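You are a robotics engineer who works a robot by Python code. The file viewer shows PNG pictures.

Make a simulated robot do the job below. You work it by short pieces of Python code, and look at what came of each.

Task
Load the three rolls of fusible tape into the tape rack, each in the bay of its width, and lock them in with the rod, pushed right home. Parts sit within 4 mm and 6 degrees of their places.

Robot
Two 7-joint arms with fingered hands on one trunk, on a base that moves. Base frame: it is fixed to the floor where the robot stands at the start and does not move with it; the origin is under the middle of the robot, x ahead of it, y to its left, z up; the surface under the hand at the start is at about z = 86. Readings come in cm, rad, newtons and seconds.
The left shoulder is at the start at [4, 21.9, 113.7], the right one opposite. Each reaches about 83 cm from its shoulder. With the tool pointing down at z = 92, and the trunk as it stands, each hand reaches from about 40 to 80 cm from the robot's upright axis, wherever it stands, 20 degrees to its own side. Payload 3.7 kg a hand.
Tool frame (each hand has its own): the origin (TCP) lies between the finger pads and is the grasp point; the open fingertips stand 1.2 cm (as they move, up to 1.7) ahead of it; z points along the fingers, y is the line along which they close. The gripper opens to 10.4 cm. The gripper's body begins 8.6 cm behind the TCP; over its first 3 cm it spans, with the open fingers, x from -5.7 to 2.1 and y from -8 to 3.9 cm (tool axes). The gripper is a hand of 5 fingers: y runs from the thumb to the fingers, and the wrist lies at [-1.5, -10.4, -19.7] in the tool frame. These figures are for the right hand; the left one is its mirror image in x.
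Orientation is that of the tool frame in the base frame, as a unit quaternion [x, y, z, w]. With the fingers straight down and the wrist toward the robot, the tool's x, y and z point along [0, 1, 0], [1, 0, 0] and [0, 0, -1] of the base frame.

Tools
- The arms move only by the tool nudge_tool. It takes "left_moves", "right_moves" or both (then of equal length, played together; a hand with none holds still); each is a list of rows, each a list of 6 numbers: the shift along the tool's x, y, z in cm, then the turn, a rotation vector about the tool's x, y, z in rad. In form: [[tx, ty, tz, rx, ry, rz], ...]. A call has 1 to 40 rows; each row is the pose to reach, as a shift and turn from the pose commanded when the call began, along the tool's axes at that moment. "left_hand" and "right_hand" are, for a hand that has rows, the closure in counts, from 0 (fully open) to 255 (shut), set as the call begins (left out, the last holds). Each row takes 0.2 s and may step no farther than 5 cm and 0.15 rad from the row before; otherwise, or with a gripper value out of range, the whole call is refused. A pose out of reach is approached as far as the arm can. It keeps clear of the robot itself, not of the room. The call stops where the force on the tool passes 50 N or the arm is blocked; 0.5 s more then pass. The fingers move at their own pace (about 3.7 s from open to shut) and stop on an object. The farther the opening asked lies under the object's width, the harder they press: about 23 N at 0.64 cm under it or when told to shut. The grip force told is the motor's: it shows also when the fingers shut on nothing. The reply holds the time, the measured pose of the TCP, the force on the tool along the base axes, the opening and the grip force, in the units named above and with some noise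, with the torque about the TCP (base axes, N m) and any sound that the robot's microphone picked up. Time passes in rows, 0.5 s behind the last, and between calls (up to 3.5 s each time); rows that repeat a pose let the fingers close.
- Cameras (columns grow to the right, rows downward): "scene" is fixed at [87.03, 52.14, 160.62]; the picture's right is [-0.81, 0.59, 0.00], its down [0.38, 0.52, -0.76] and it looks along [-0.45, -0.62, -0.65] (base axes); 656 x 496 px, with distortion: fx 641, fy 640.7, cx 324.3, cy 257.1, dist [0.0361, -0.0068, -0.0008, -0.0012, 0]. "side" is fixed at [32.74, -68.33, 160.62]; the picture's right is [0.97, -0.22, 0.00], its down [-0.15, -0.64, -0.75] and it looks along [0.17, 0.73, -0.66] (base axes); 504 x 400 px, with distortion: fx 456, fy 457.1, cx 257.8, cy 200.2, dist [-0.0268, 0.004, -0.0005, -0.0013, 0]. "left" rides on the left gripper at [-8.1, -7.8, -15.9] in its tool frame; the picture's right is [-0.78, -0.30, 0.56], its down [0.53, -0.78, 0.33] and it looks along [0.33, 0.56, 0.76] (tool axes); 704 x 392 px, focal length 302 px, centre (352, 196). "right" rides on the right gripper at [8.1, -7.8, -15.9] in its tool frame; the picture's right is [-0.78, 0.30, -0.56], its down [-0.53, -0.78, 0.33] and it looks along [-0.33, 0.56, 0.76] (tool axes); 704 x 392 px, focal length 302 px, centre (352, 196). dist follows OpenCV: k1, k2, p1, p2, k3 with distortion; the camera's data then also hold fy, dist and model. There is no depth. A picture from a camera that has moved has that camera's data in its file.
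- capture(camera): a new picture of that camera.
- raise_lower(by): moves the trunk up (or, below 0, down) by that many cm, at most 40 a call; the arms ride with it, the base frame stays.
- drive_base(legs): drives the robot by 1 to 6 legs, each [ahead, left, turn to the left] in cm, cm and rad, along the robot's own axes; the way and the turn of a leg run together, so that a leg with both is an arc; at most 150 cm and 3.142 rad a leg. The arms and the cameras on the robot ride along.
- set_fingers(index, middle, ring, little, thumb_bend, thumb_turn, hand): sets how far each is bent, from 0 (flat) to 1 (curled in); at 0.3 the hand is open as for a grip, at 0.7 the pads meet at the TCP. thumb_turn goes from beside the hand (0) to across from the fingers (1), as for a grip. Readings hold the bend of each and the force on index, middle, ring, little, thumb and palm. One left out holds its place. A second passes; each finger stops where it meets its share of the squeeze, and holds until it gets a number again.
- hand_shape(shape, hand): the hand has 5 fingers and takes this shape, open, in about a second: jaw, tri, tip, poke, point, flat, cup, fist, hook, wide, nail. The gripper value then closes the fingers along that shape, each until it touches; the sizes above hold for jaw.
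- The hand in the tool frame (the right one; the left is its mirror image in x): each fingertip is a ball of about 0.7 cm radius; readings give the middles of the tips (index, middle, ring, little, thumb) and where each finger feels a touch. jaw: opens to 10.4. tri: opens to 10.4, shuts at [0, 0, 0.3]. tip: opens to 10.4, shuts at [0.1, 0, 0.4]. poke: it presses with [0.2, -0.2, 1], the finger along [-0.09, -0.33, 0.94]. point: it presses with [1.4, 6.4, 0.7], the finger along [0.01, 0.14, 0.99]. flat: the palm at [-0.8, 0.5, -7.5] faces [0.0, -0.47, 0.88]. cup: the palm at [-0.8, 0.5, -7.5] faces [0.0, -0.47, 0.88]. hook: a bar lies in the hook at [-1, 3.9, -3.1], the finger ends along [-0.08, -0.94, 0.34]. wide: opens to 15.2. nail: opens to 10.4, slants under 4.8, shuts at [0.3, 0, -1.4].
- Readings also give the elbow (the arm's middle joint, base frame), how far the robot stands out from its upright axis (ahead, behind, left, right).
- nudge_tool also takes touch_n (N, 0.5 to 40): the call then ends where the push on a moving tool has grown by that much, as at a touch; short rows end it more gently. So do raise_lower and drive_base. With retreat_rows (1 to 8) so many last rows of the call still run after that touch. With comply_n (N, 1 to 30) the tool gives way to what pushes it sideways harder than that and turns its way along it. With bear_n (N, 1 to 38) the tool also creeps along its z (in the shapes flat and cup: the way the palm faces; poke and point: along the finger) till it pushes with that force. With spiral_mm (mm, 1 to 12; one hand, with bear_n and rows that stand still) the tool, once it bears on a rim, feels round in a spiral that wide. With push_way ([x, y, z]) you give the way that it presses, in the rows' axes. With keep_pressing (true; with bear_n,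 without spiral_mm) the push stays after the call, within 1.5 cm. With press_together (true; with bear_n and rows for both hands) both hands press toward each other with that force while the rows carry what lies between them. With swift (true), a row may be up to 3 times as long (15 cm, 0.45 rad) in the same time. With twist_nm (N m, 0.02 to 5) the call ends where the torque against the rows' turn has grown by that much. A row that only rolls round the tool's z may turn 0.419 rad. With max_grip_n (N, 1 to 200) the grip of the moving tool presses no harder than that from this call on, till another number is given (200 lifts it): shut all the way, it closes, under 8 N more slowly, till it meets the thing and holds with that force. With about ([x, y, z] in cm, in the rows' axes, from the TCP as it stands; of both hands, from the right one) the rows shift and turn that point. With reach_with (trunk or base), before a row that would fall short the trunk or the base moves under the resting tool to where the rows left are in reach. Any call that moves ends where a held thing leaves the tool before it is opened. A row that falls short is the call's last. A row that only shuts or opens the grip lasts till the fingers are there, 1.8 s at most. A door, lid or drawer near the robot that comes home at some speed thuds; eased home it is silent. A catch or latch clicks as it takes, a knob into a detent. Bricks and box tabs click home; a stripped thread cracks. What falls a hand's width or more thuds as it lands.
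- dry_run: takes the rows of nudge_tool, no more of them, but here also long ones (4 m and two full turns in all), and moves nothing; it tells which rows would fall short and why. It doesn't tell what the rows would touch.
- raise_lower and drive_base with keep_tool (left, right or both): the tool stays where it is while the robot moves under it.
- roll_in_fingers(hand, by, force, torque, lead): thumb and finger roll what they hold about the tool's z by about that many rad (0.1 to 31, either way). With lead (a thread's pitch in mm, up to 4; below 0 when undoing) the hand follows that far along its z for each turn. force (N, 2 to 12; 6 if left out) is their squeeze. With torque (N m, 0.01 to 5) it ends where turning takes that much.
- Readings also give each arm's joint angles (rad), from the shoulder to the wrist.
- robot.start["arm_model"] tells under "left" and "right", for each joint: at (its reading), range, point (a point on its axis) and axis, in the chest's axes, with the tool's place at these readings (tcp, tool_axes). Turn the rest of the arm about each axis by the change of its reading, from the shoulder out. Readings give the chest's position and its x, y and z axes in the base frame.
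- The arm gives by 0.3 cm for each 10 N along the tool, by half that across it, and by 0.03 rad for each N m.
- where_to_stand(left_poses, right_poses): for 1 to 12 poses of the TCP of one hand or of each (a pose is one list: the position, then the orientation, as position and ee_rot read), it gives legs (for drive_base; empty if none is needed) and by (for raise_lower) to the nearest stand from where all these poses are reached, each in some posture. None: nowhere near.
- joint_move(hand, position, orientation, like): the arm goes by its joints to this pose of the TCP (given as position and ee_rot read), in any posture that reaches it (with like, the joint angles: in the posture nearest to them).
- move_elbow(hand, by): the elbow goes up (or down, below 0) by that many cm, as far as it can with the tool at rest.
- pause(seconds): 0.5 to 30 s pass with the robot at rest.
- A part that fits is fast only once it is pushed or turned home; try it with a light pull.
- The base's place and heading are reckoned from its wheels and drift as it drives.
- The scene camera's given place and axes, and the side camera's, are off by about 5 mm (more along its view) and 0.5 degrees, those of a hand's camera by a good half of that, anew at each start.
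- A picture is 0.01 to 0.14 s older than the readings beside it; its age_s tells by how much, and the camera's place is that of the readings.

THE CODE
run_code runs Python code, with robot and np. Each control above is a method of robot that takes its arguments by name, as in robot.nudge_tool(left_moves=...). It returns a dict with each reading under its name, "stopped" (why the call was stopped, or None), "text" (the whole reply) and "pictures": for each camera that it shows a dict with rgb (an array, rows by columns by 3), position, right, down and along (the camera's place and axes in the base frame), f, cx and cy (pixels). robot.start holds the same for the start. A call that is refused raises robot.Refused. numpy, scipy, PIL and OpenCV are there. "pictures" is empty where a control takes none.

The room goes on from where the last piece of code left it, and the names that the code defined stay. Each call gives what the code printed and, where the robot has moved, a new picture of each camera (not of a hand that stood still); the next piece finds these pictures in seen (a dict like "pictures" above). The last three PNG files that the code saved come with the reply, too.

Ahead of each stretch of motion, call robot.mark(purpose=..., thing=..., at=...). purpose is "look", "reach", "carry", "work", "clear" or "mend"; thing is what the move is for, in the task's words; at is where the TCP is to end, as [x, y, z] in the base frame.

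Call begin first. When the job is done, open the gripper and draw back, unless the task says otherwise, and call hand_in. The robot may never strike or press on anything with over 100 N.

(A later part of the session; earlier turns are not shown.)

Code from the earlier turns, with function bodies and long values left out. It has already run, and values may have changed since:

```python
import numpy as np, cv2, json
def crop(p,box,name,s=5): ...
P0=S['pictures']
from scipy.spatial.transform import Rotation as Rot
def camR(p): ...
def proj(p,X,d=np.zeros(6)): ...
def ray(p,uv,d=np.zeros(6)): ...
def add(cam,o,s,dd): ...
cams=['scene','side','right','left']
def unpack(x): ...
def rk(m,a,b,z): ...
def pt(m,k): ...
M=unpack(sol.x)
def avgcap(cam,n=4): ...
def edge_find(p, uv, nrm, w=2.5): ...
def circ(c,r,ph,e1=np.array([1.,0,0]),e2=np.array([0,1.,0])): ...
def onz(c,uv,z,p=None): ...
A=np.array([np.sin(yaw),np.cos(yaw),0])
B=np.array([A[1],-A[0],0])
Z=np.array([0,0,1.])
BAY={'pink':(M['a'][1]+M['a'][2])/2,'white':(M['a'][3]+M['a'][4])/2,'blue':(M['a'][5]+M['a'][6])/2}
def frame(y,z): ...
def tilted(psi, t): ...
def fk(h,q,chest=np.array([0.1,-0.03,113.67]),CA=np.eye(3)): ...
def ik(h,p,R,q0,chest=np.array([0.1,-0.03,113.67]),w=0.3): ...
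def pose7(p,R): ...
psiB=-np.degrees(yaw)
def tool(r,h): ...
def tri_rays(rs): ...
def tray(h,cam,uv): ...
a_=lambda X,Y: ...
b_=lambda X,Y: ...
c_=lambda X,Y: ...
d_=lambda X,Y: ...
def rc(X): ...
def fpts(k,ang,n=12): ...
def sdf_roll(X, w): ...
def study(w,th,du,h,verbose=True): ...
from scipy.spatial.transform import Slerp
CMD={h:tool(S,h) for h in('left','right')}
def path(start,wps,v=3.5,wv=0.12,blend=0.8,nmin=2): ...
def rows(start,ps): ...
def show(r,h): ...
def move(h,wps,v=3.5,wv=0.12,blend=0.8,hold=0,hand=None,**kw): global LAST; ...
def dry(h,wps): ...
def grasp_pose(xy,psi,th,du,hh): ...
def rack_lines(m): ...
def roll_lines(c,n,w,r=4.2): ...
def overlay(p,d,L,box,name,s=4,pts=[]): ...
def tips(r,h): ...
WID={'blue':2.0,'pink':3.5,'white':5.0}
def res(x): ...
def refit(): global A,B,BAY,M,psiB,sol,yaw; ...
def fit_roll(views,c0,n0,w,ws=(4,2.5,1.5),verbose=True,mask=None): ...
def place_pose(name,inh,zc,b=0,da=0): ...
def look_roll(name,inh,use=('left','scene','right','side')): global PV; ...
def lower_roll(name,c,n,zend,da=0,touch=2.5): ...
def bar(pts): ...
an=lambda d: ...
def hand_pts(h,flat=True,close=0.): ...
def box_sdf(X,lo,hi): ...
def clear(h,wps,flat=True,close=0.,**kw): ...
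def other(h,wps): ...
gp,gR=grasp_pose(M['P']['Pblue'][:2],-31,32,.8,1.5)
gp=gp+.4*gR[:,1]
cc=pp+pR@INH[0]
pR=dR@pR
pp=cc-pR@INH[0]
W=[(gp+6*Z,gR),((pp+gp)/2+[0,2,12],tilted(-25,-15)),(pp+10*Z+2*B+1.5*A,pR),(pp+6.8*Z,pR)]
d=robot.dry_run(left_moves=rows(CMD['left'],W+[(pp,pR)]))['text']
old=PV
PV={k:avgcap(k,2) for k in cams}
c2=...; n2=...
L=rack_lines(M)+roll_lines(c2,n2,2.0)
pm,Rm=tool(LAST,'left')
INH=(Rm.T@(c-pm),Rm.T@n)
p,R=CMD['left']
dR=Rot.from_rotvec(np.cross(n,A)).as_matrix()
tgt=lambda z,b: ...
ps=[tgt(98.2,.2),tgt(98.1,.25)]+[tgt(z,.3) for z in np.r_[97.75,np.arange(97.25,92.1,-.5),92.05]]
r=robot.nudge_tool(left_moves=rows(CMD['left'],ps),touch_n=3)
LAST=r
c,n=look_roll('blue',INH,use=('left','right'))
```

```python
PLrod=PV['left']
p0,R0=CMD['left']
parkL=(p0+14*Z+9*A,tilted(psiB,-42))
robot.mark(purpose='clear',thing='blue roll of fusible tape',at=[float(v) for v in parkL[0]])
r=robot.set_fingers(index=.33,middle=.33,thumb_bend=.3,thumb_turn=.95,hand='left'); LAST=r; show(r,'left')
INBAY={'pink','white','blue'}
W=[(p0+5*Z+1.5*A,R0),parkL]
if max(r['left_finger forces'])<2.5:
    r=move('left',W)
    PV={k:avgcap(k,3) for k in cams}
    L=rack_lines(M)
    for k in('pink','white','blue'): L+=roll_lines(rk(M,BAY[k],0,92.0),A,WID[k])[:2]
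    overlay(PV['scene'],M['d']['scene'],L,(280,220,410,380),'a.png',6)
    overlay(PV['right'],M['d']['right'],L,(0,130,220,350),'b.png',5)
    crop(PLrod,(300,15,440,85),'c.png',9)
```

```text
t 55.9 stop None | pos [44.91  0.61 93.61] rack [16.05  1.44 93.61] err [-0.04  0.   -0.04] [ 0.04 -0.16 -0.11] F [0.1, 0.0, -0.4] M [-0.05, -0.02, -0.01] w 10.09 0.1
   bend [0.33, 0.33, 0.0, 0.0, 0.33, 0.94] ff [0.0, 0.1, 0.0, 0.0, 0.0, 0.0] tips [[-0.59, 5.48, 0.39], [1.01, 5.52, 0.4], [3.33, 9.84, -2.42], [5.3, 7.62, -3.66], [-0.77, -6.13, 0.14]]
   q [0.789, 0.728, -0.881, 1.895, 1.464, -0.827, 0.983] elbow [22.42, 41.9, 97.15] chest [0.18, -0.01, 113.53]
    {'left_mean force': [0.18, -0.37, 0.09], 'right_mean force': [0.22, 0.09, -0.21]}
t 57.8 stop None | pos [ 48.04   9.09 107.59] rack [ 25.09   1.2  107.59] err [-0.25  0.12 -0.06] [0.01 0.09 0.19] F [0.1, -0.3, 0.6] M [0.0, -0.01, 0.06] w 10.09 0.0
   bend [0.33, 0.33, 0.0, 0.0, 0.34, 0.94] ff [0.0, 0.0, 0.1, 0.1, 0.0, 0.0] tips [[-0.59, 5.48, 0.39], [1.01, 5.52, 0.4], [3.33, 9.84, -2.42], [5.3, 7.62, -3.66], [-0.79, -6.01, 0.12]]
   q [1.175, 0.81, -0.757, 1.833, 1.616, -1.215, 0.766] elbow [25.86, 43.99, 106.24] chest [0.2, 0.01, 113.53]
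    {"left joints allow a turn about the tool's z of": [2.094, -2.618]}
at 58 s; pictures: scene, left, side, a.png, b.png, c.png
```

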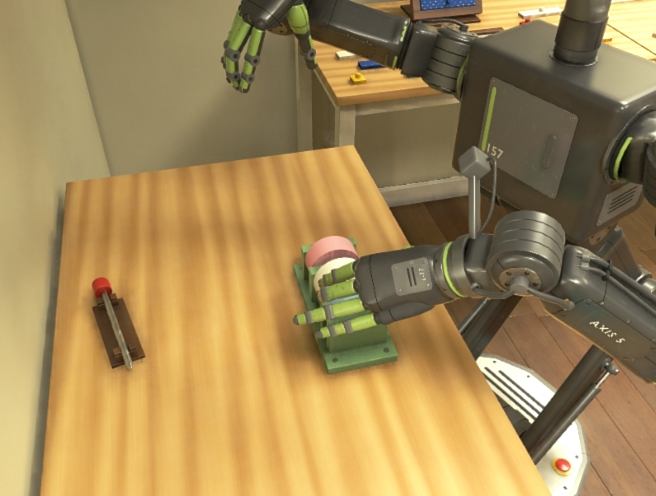

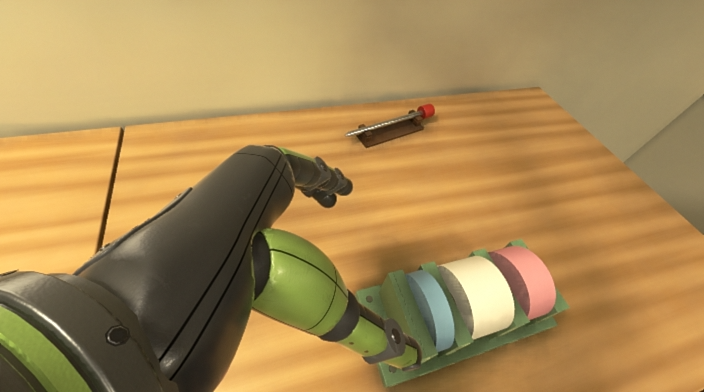

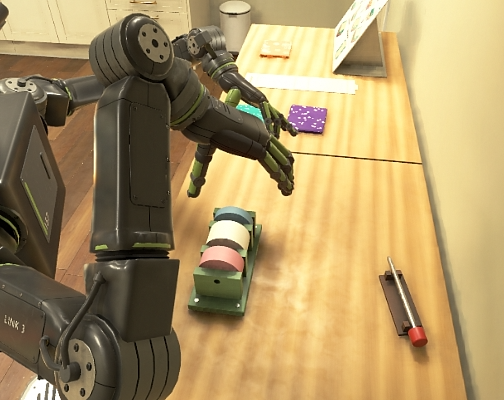

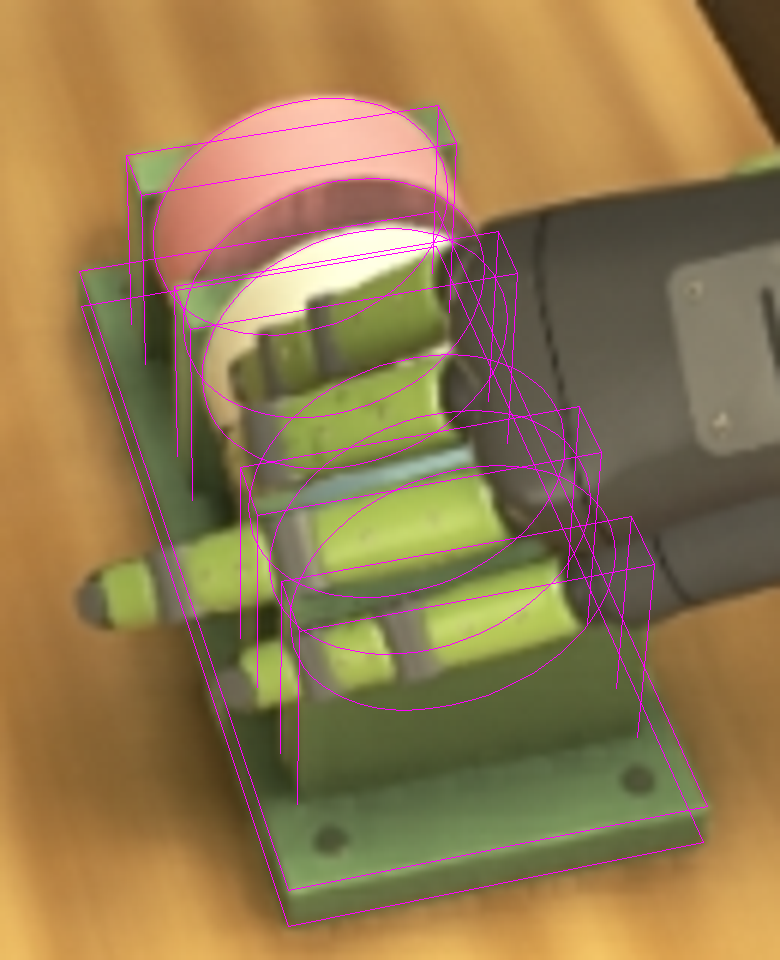

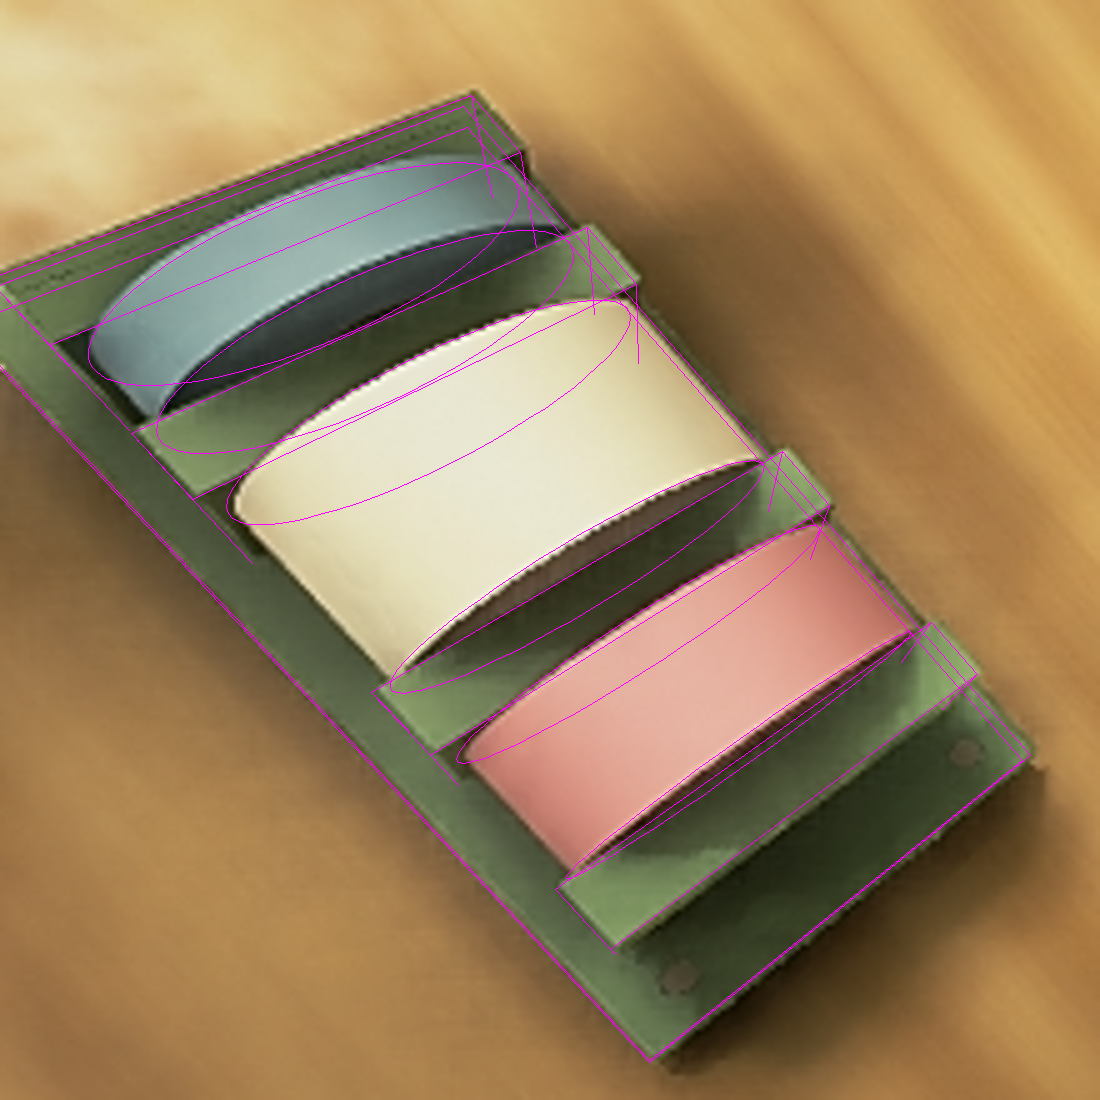

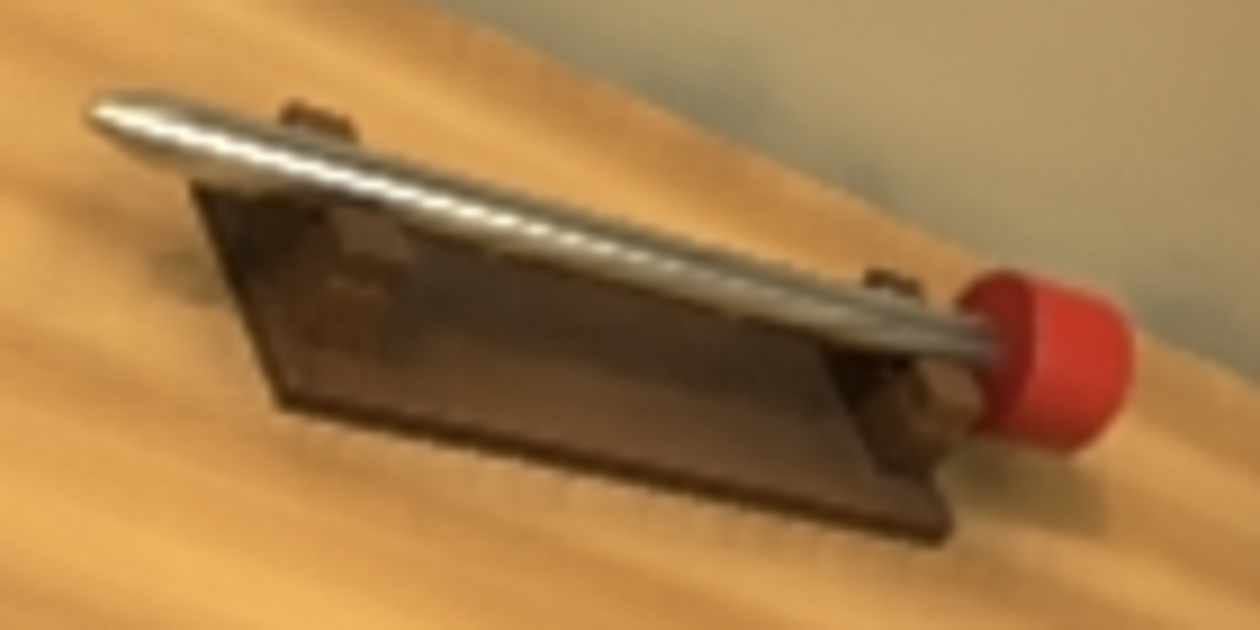

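```python
def RY(cam,p,o,s,X,Y): return ray(p,(o[0]+X/s,o[1]+Y/s),M['d'][cam])
l_=lambda X,Y:RY('left',PLrod,(300,15),9,X,Y); r_=lambda X,Y:RY('right',P0['right'],(260,100),10,X,Y); s_=lambda X,Y:RY('side',P0['side'],(360,245),10,X,Y); c_=lambda X,Y:RY('scene',P0['scene'],(70,260),9,X,Y)
tip,e1=tri_rays([l_(88,110),r_(118,142),s_(285,115),c_(545,980)]); kin,e2=tri_rays([l_(990,348),r_(787,755),c_(303,292)]); kout,e3=tri_rays([l_(1090,370),r_(865,828),s_(603,980)])
print(tip,e1,kin,e2,kout,e3,np.linalg.norm(tip-kin),np.linalg.norm(kout-kin))
D=(tip-kin); D[2]=0; D/=np.linalg.norm(D); psiR=-np.degrees(np.arctan2(D[0],D[1])); print(psiR)
for nm,rs in(('post near knob',[l_(945,385),r_(700,735),s_(465,790)]),('post near tip',[l_(372,238),r_(258,335),s_(280,280)])):
    X,e=tri_rays(rs); print(nm,X,e,(X-kin)@D)
def rod_lines(kin,D,Ls=17.9,kl=2.2,kr=1.5,r=.5):
    e1=np.cross(D,Z); e1/=np.linalg.norm(e1); e2=np.cross(D,e1); ph=np.linspace(0,2*np.pi,40)
    return [circ(kin,kr,ph,e1,e2),circ(kin-kl*D,kr,ph,e1,e2),np.array([kin,kin+Ls*D])]+[circ(kin+s*D,r,ph,e1,e2) for s in(0,4,8,12,16)]
overlay(PLrod,M['d']['left'],rod_lines(kin,D),(300,15,440,85),'a.png',9)
overlay(PV['right'],M['d']['right'],rod_lines(kin,D),(260,100,370,200),'b.png',9)
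qR=np.array(LAST['right_joint angles'])
for t in(0,15,30):
    for s in(-1,6):
        R=tilted(psiR,t); p=kin+s*D; q,e=ik('right',p,R,qR); print('grasp',t,s,q,round(e,2))
    for a in(-20,-12,-1):
        R=tilted(psiB,t); p=rk(M,a,0,92.3); q,e=ik('right',p,R,qR); print('insert',t,a,q,round(e,2),fk('right',q)[2][[3,5]].ravel(),robot.where_to_stand(right_poses=[pose7(p,R)])['text'].replace('\n',' '))
```

```text
[ 73.84 -12.37  88.29] 0.1075913099996895 [ 70.92 -30.1   88.32] 0.11409039675041861 [ 70.47 -32.44  88.48] 0.07489355772720876 17.965236328559502 2.390164435313185
-9.366737613745023
post near knob [ 70.02 -28.24  88.29] 0.12933495598229977 1.6868216652456662
post near tip [ 71.85 -16.47  88.32] 0.11825800149052512 13.59418619791048
grasp 0 -1 [ 1.35  0.55 -1.28  0.84 -2.13  1.   -2.62] 0.01
grasp 0 6 [ 1.38  0.41 -1.33  0.8  -2.18  1.02 -2.5 ] 0.02
insert 0 -20 [ 1.37  1.61 -1.43  2.49 -2.15  1.36 -1.82] 4.49 [  4.62 -53.7  113.88  24.72 -32.35 112.64] legs: [[-7.5, 0.0, 0.0]] by: 0.0
insert 0 -12 [ 1.23  1.15 -1.26  2.49 -2.24  1.75 -1.53] 3.55 [ 17.93 -50.11 109.5   27.17 -22.42 112.5 ] legs: [[-7.5, 0.0, 0.0]] by: 0.0
insert 0 -1 [ 1.32  0.71 -1.39  2.43 -2.3   1.99 -1.25] 0.01 [ 28.44 -41.22 107.85  26.99 -12.2  112.03] legs: [] by: 0.0
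grasp 15 -1 [ 1.27  0.6  -1.12  0.81 -1.93  0.92 -2.74] 0.02
grasp 15 6 [ 1.3   0.49 -1.17  0.83 -2.02  0.92 -2.58] 0.01
insert 15 -20 [ 1.56  1.89 -1.7   2.49 -2.09  0.97 -1.93] 3.44 [ -4.06 -52.7  113.53  20.97 -37.57 110.99] legs: [[0.0, 7.5, 0.0]] by: 0.0
insert 15 -12 [ 1.24  1.45 -1.34  2.49 -2.22  1.24 -1.55] 4.43 [  9.39 -53.19 112.36  25.98 -29.   111.34] legs: [[-7.5, 0.0, 0.0]] by: 0.0
insert 15 -1 [ 1.14  0.88 -1.23  2.49 -2.42  1.76 -1.27] 1.17 [ 23.79 -45.21 105.28  26.43 -16.56 111.09] legs: [] by: -10.0
grasp 30 -1 [ 1.18  0.61 -0.91  0.72 -1.71  0.88 -2.93] 0.02
grasp 30 6 [ 1.2   0.53 -0.99  0.8  -1.81  0.83 -2.73] 0.02
insert 30 -20 [ 1.75  2.1  -1.94  2.49 -1.98  0.73 -2.09] 1.41 [-10.28 -50.19 110.45  17.26 -40.26 108.37] legs: [[-7.5, 0.0, 0.0]] by: 0.0
insert 30 -12 [ 1.41  1.71 -1.69  2.49 -2.31  0.74 -1.53] 3.81 [  1.51 -53.62 113.9   22.84 -34.3  108.1 ] legs: [[0.0, 7.5, 0.0]] by: 0.0
insert 30 -1 [ 0.95  1.08 -1.13  2.49 -2.52  1.36 -1.24] 2.84 [ 17.73 -49.12 104.86  26.63 -21.4  108.57] legs: [[-7.5, 0.0, 0.0]] by: 0.0
at 58 s; pictures: scene, side, a.png, b.png
```

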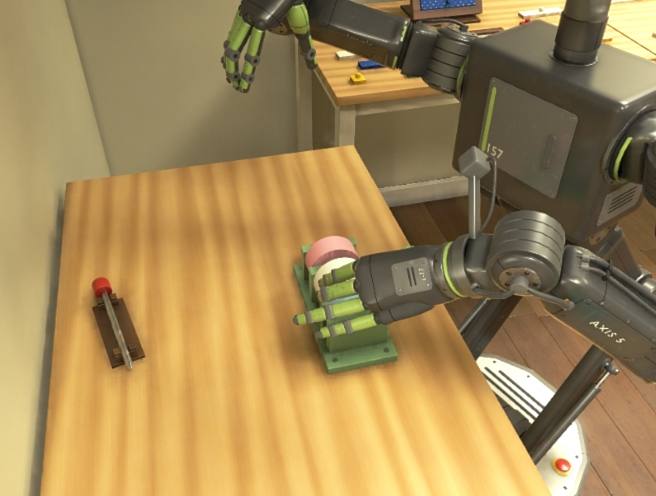

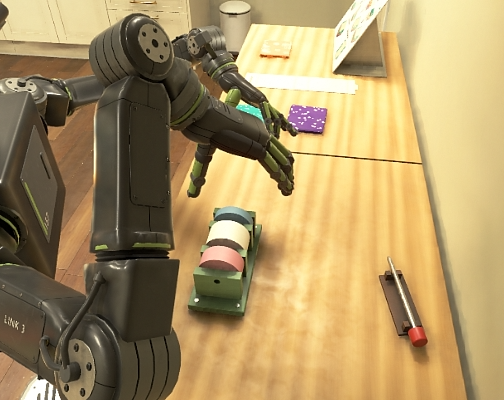

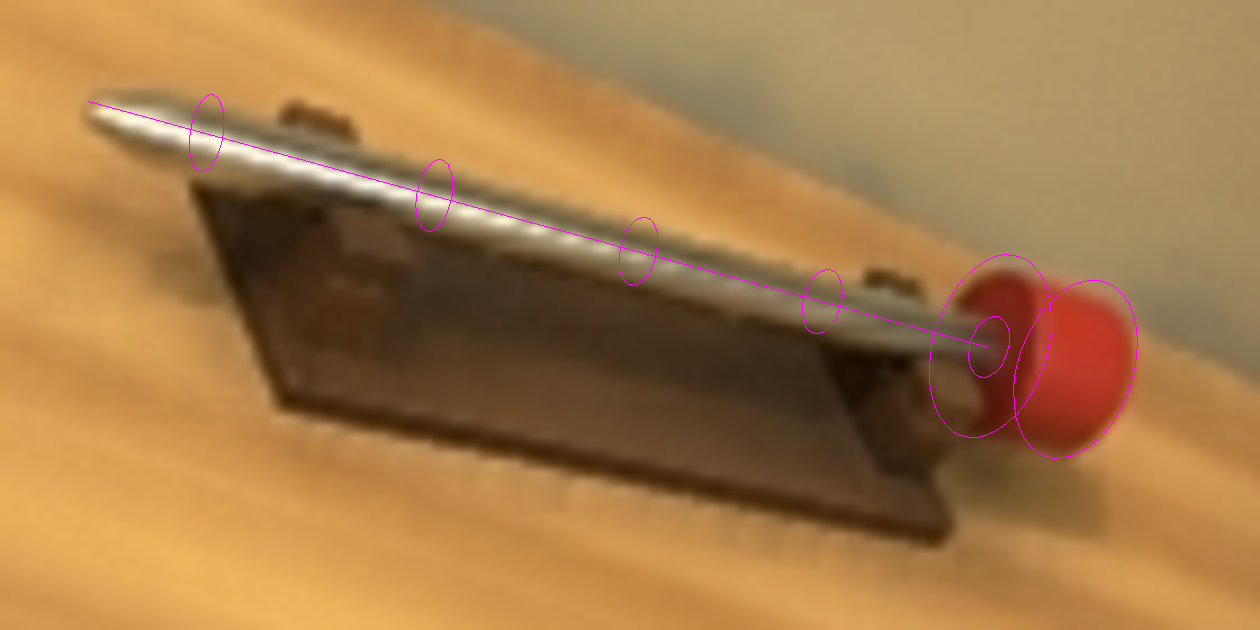

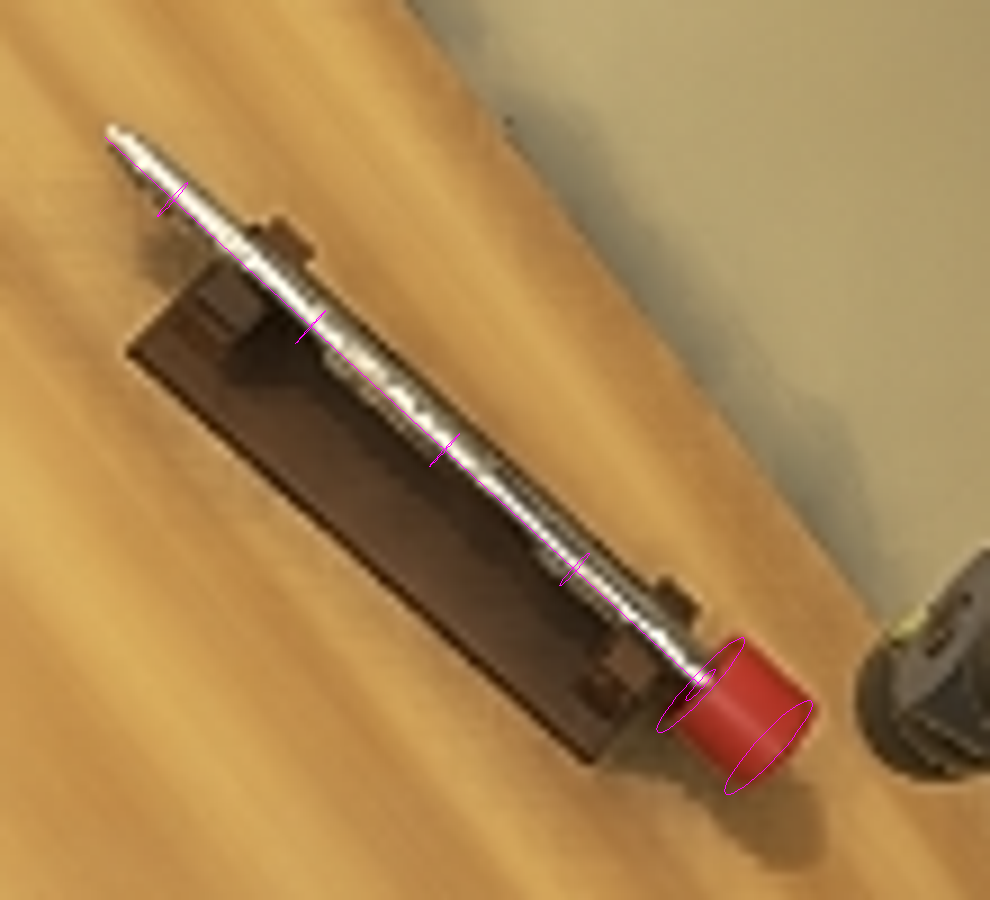

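```python
def insR(t,rho): return Rot.from_rotvec(A*np.radians(rho)).as_matrix()@tilted(psiB,t)
for dx,dz,rho in((0,0,20),(0,0,30),(0,9,10),(0,9,20),(-10,0,0),(-13,0,0)):
    ch=np.array([.2+dx,0,113.6+dz]); q=np.array([1.38,.41,-1.33,.8,-2.18,1.02,-2.5]); o=[]
    for t,a in((0,-13),(0,-7),(0,-1.9),(15,-10.5),(15,-1.9)):
        q,e=ik('right',rk(M,a,0,92.6),insR(t,rho),q,ch); o.append(f"[{q[3]:.2f} {q[5]:.2f} e{e:.1f} ez{fk('right',q,ch)[2][3][2]:.0f}]")
    print(dx,dz,rho,*o)
gR=tilted(psiR,0); gp=kin+6.5*D+.35*Z
for rho in(15,22,30):
    dry('right',[(gp+5*Z,gR),(gp,gR),(gp+6*Z,gR),(rk(M,-13,0,92.6),insR(0,rho)),(rk(M,-1.9,0,92.6),insR(0,rho)),(rk(M,-10.5,0,92.6),insR(15,rho)),(rk(M,-1.9,0,92.6),insR(15,rho))])
```

```text
0 0 20 [2.41 1.63 e0.0 ez112] [2.34 1.71 e0.0 ez111] [2.24 1.75 e0.0 ez111] [2.44 1.36 e0.0 ez113] [2.35 1.49 e0.0 ez111]
0 0 30 [2.27 1.64 e0.0 ez112] [2.20 1.68 e0.0 ez112] [2.12 1.70 e0.0 ez111] [2.30 1.39 e0.0 ez112] [2.22 1.46 e0.0 ez111]
0 9 10 [2.48 1.50 e0.0 ez117] [2.40 1.66 e0.0 ez115] [2.31 1.74 e0.0 ez113] [2.49 1.20 e0.0 ez118] [2.40 1.44 e0.0 ez114]
0 9 20 [2.36 1.45 e0.0 ez118] [2.30 1.57 e0.0 ez116] [2.20 1.63 e0.0 ez115] [2.38 1.17 e0.0 ez119] [2.30 1.35 e0.0 ez116]
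-10 0 0 [2.30 1.63 e0.0 ez110] [2.21 1.74 e0.0 ez109] [2.10 1.79 e0.0 ez108] [2.33 1.35 e0.0 ez110] [2.21 1.52 e0.0 ez108]
-13 0 0 [2.19 1.60 e0.0 ez110] [2.09 1.69 e0.0 ez109] [1.98 1.74 e0.0 ez108] [2.21 1.34 e0.0 ez109] [2.09 1.48 e0.0 ez108]
every row is in reach
right fingertips at the last pose, as now bent (base frame): [[42.1, -17.0, 91.1], [41.5, -18.5, 90.5], [40.8, -20.1, 90.5], [40.3, -22.0, 91.9], [31.4, -13.3, 94.1]]
every row is in reach
right fingertips at the last pose, as now bent (base frame): [[41.9, -16.9, 90.4], [41.2, -18.4, 89.9], [40.5, -20.0, 89.8], [40.1, -21.9, 91.3], [31.6, -13.4, 94.8]]
every row is in reach
right fingertips at the last pose, as now bent (base frame): [[41.6, -16.8, 89.7], [40.8, -18.2, 89.2], [40.1, -19.8, 89.1], [39.9, -21.8, 90.5], [31.9, -13.5, 95.5]]
at 58 s; pictures: scene, side
```

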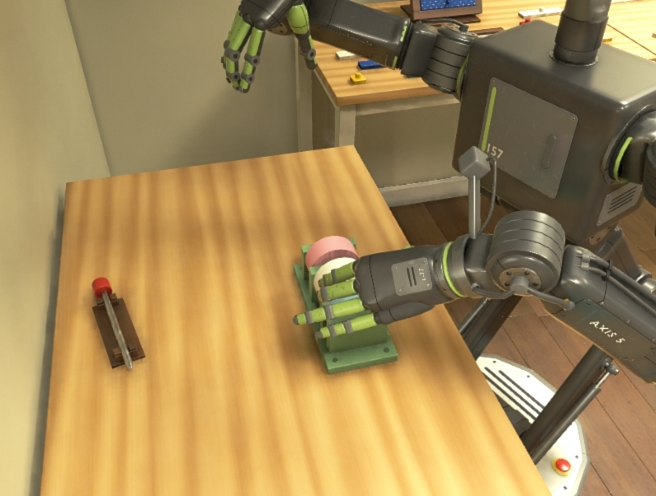

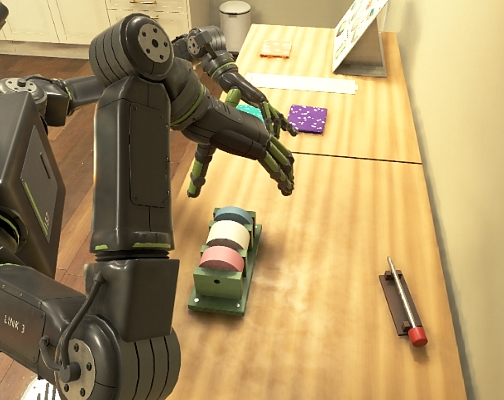

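```python
CMD['right']=tool(LAST,'right')
gp=kin+6.5*D+.35*Z
robot.mark(purpose='reach',thing='rod',at=[float(v) for v in gp])
r=move('right',[(gp+9*Z+[-2,0,0],gR),(gp+4*Z,gR)],hand=160)
PV={k:avgcap(k,2) for k in cams}; R2=LAST; PR2=dict(PV)
overlay(PV['right'],M['d']['right'],rod_lines(kin,D,kr=1.3),(130,40,470,340),'a.png',3,tips(LAST,'right'))
overlay(PV['scene'],M['d']['scene'],rod_lines(kin,D,kr=1.3),(60,250,180,380),'b.png',7,tips(LAST,'right'))
```

```text
t 61.9 stop None | pos [ 71.87 -23.68  92.71] rack [ 3.5  35.5  92.71] err [-0.11  0.    0.04] [-0.32  0.03  0.03] F [1.0, -0.1, -0.5] M [0.07, -0.03, 0.0] w 3.79 0.1
   bend [0.55, 0.55, 0.55, 0.55, 0.56, 1.0] ff [0.1, 0.0, 0.0, 0.0, 0.1, 0.0] tips [[0.59, 2.61, 0.45], [-1.14, 2.66, 0.4], [-2.69, 2.71, 0.03], [-4.18, 2.83, -1.24], [0.0, -2.76, 0.32]]
   q [1.496, 0.438, -1.424, 0.867, -2.087, 1.084, -2.47] elbow [33.59, -33.31, 111.71] chest [0.3, 0.0, 113.57]
    {"right joints allow a turn about the tool's z of": [0.698, -0.349]}
at 62 s; pictures: scene, right, side, a.png, b.png
```

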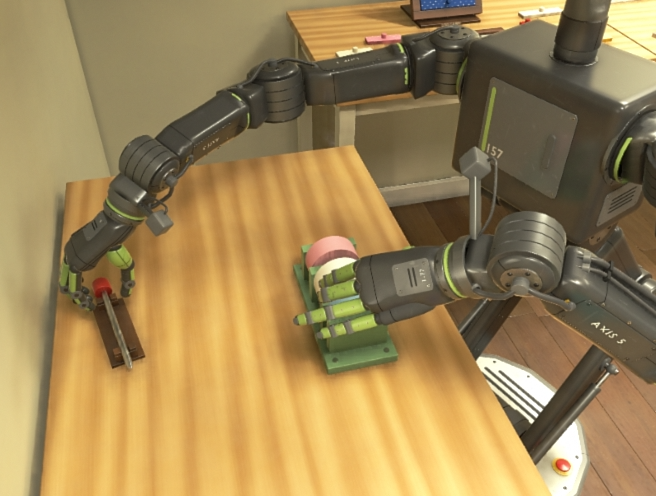

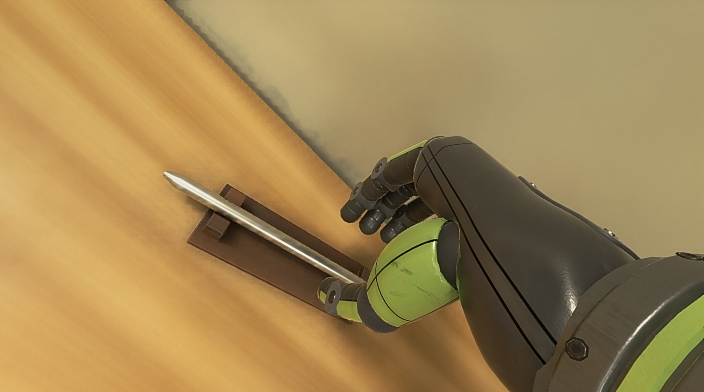

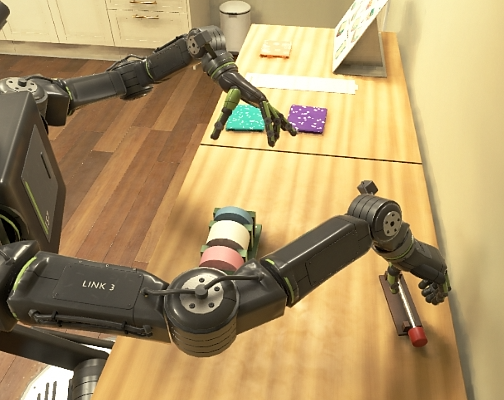

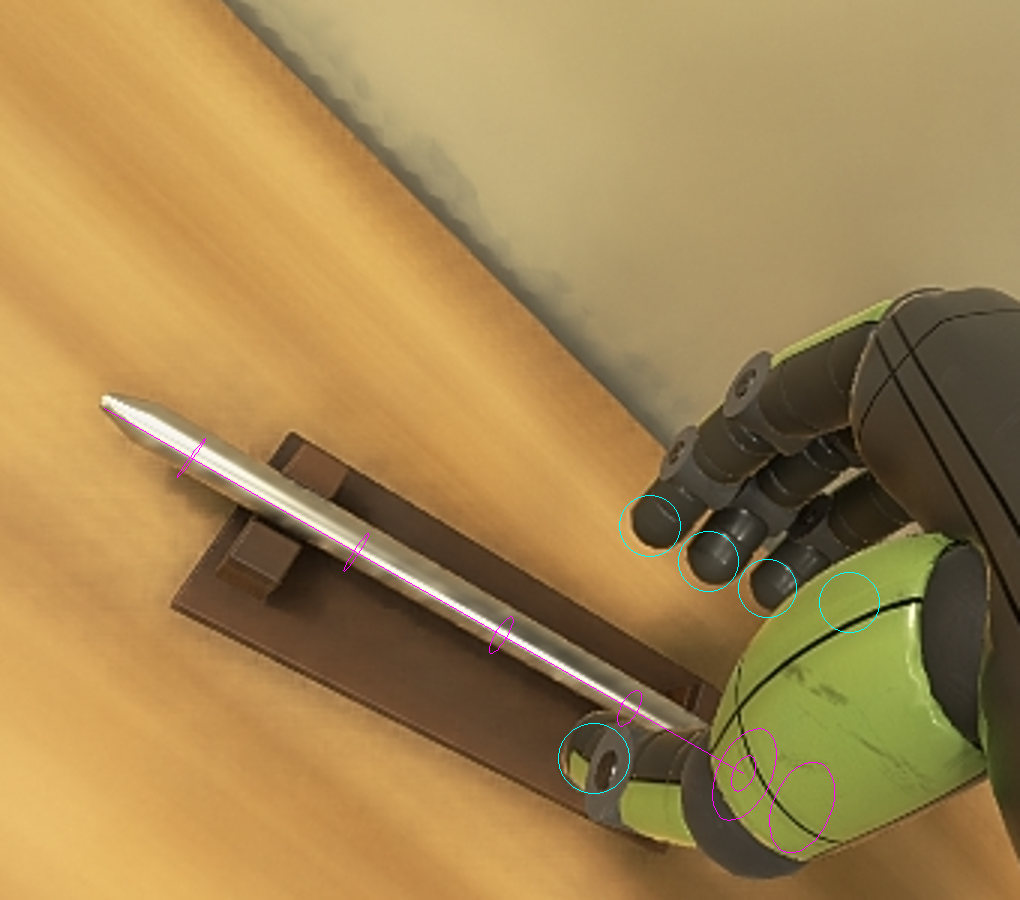

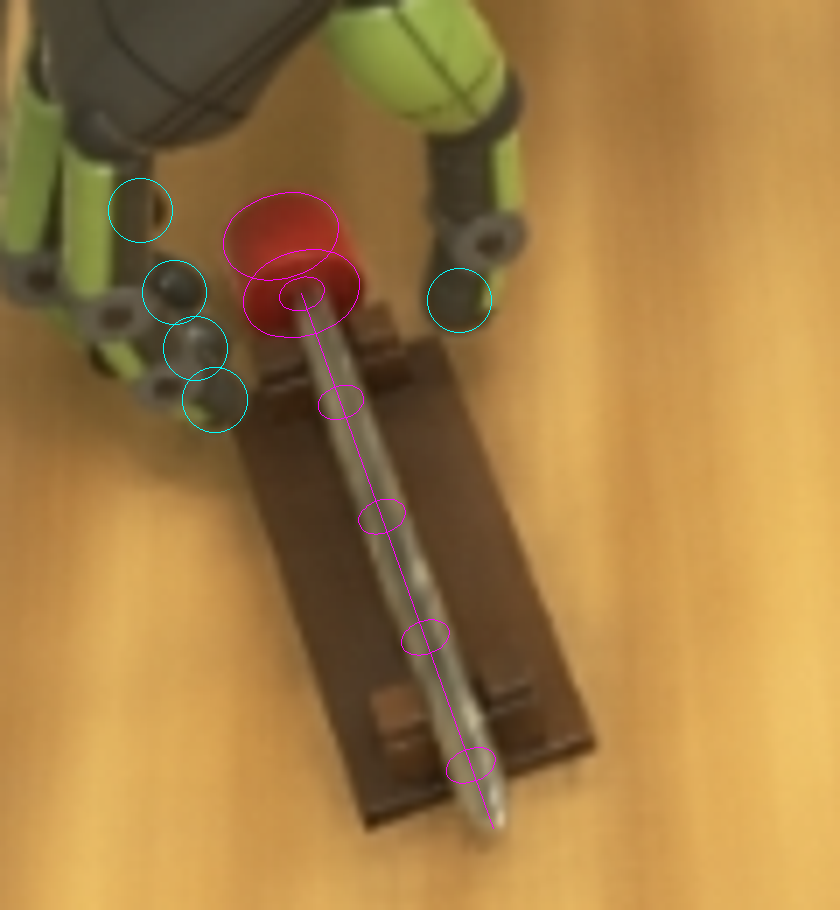

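```python
gp=kin+6.5*D+.22*Z+.12*gR[:,1]
r=move('right',[(gp,gR)],v=1.5,hand=185,touch_n=5)
if not r['stopped']:
    r=robot.nudge_tool(right_moves=[[0]*6],right_hand=255,max_grip_n=18); LAST=r; show(r,'right')
PV={k:avgcap(k,1) for k in cams}
overlay(PV['right'],M['d']['right'],rod_lines(kin,D,kr=1.3),(100,40,470,340),'a.png',3,tips(LAST,'right'))
overlay(PV['side'],M['d']['side'],rod_lines(kin,D,kr=1.3),(360,245,460,355),'b.png',8,tips(LAST,'right'))
```

```text
t 64.1 stop None | pos [ 71.92 -23.7   88.64] rack [ 3.5  35.55 88.64] err [-0.18  0.    0.1 ] [-0.32  0.03 -0.04] F [-0.5, -0.7, -0.6] M [0.03, 0.04, -0.02] w 2.83 0.2
   bend [0.59, 0.59, 0.59, 0.59, 0.59, 1.0] ff [0.1, 0.1, 0.0, 0.0, 0.1, 0.1] tips [[0.6, 2.09, 0.37], [-1.08, 2.21, 0.47], [-2.71, 2.15, -0.04], [-4.24, 2.33, -1.21], [-0.03, -2.22, 0.27]]
   q [1.431, 0.431, -1.443, 0.848, -2.112, 1.012, -2.445] elbow [33.2, -33.57, 109.92] chest [0.3, 0.0, 113.57]
    {"right joints allow a turn about the tool's z of": [0.698, -0.349]}
t 66.0 stop None | pos [ 71.95 -23.68  88.62] rack [ 3.53 35.57 88.62] err [-0.15  0.02  0.08] [-0.32  0.03  0.03] F [0.5, -0.1, -0.2] M [0.0, -0.02, 0.06] w 0.55 18.0
   bend [0.67, 0.69, 0.7, 0.7, 0.68, 1.0] ff [10.2, 3.1, 3.1, 0.0, 16.2, 0.0] tips [[0.64, 1.01, 0.43], [-1.1, 0.99, 0.31], [-2.69, 0.76, 0.04], [-4.27, 0.73, -1.22], [0.1, -0.91, 0.15]]
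   q [1.431, 0.429, -1.443, 0.846, -2.112, 1.012, -2.449] elbow [33.3, -33.28, 110.04] chest [0.3, 0.0, 113.57]
    {'left_mean force': [-0.04, -0.13, -0.23], 'right_mean force': [0.41, 0.01, 0.01], 'right_touch': [[0.73, 0.54, 0.41], [-1.11, 0.54, 0.25], [-2.74, 0.29, 0.2], None, [0.05, -0.4, 0.31]], "right joints allow a turn about the tool's z of": [0.698, -0.349]}
at 66 s; pictures: scene, right, side, a.png, b.png
```

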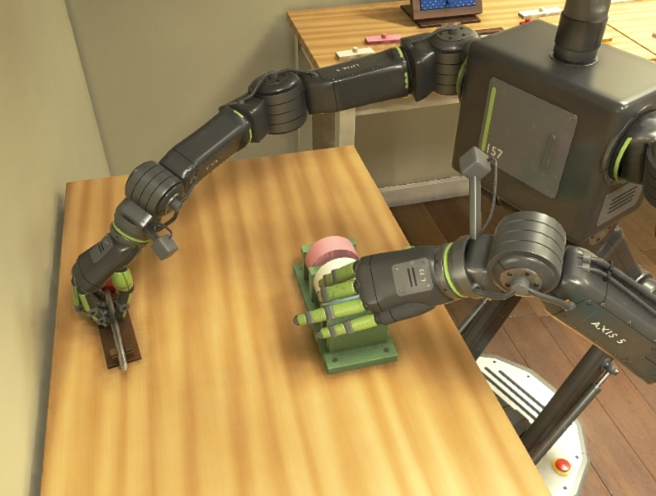

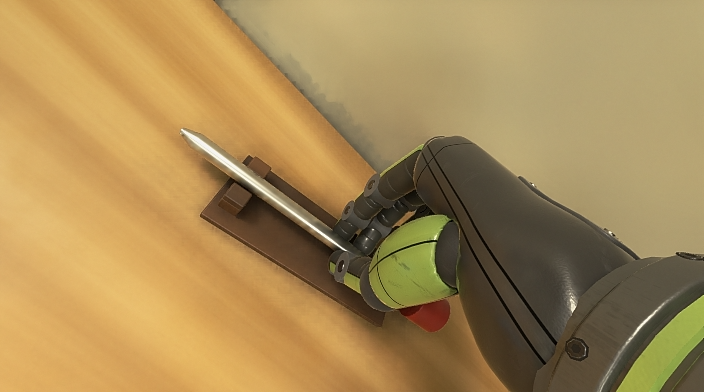

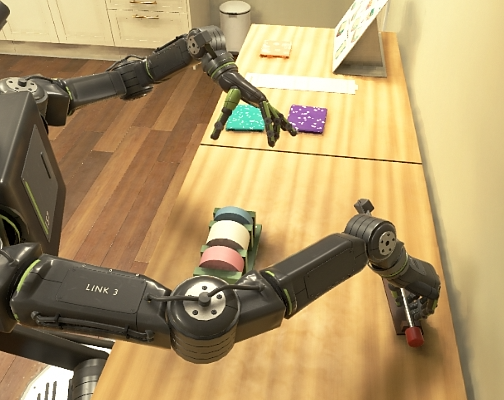

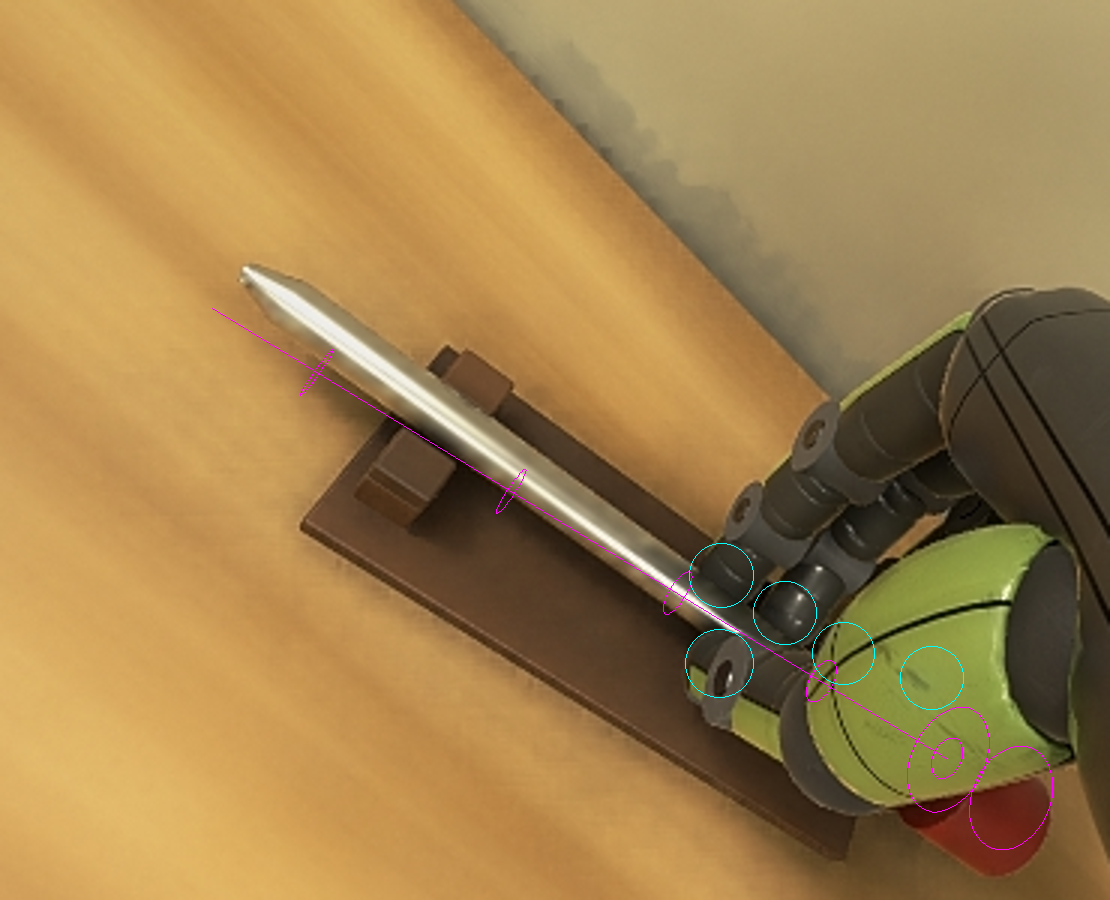

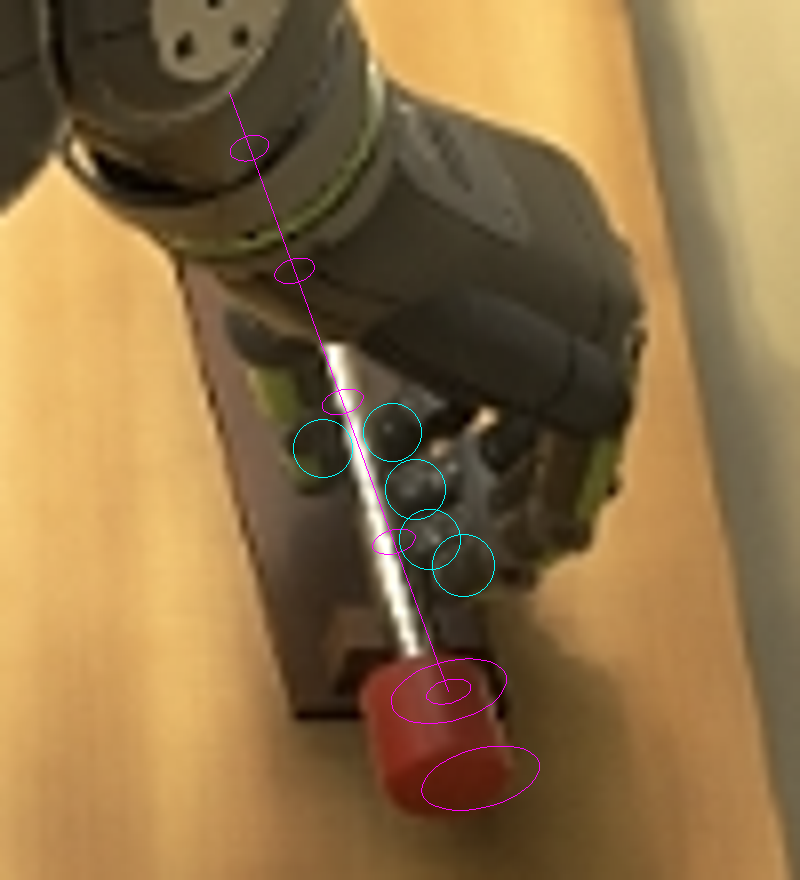

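```python
p,R=tool(LAST,'right')
t1=onz('right',(100+243/3,40+273/3),88.33,PV['right']); m1=onz('right',(100+672/3,40+583/3),88.33,PV['right'])
D1=(t1-m1)/np.linalg.norm(t1-m1); RH=(R.T@(t1-p),R.T@D1); print(RH)
def rod_pose(rh,a_tip,rho=25,b=0,dz=0):
    R0=insR(0,rho); d=R0@rh[1]; ax=np.cross(d,A); R1=Rot.from_rotvec(ax/np.linalg.norm(ax)*np.arcsin(np.linalg.norm(ax))).as_matrix()@R0
    return rk(M,a_tip,b,M['zh']+dz)-R1@rh[0],R1
ip,iR=rod_pose(RH,-1.5)
W=[(gp+5*Z,gR),((gp+ip)/2+[0,-1,6.5],Slerp([0,1],Rot.from_matrix([gR,iR]))(.5).as_matrix()),(ip+1*Z+2*B-1*A,iR),(ip,iR)]
d=robot.dry_run(right_moves=rows(CMD['right'],W+[rod_pose(RH,9.3)]))['text']; print(d)
print([rc(p+R@RH[0])[0] for p,R in path(CMD['right'],W,v=3)])
if d.startswith('every'):
    robot.mark(purpose='carry',thing='rod',at=[float(v) for v in ip])
    r=move('right',[(gp+2.0*Z,gR)],v=.8)
    PV={k:avgcap(k,1) for k in('right','scene')}
    crop(PV['scene'],(60,260,180,390),'a.png',7)
```

```text
(array([11.43,  0.92,  0.23]), array([ 1.  ,  0.08, -0.01]))
every row is in reach
right fingertips at the last pose, as now bent (base frame): [[37.6, -15.4, 91.9], [37.2, -17.1, 91.9], [36.6, -18.6, 92.2], [36.5, -20.3, 93.3], [35.9, -15.4, 92.8]]
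[array([14.91, 34.12, 89.24]), array([14.82, 33.95, 90.99]), array([14.3 , 33.  , 92.94]), array([13.25, 31.07, 93.92]), array([11.97, 28.73, 94.49]), array([10.67, 26.33, 95.  ]), array([ 9.36, 23.93, 95.51]), array([ 8.04, 21.53, 96.01]), array([ 6.74, 19.13, 96.43]), array([ 5.43, 16.74, 96.5 ]), array([ 4.14, 14.34, 96.14]), array([ 2.85, 11.94, 95.61]), array([ 1.57,  9.55, 95.05]), array([ 0.28,  7.15, 94.49]), array([-0.94,  4.75, 93.91]), array([-1.67,  2.37, 93.2 ]), array([-1.63,  0.79, 92.6 ]), array([-1.5 ,  0.  , 92.27])]
t 67.3 stop None | pos [ 71.95 -23.77  90.75] rack [ 3.45 35.6  90.75] err [-0.15 -0.07  0.21] [-0.31  0.19 -0.04] F [0.1, -0.2, -0.9] M [0.01, 0.02, -0.02] w 0.54 18.0
   bend [0.68, 0.68, 0.71, 0.7, 0.68, 1.0] ff [10.4, 4.7, 0.0, 0.1, 14.6, 0.1] tips [[0.64, 1.06, 0.43], [-1.1, 0.99, 0.31], [-2.68, 0.4, -0.09], [-4.27, 0.73, -1.22], [0.02, -0.9, 0.13]]
   q [1.464, 0.435, -1.436, 0.855, -2.096, 1.047, -2.459] elbow [33.41, -33.24, 110.71] chest [0.3, 0.0, 113.57]
    {'right_touch': [[0.73, 0.61, 0.24], [-1.0, 0.55, 0.53], None, None, [-0.03, -0.5, 0.3]], "right joints allow a turn about the tool's z of": [0.698, -0.349]}
at 67 s; pictures: scene, right, side, a.png
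```

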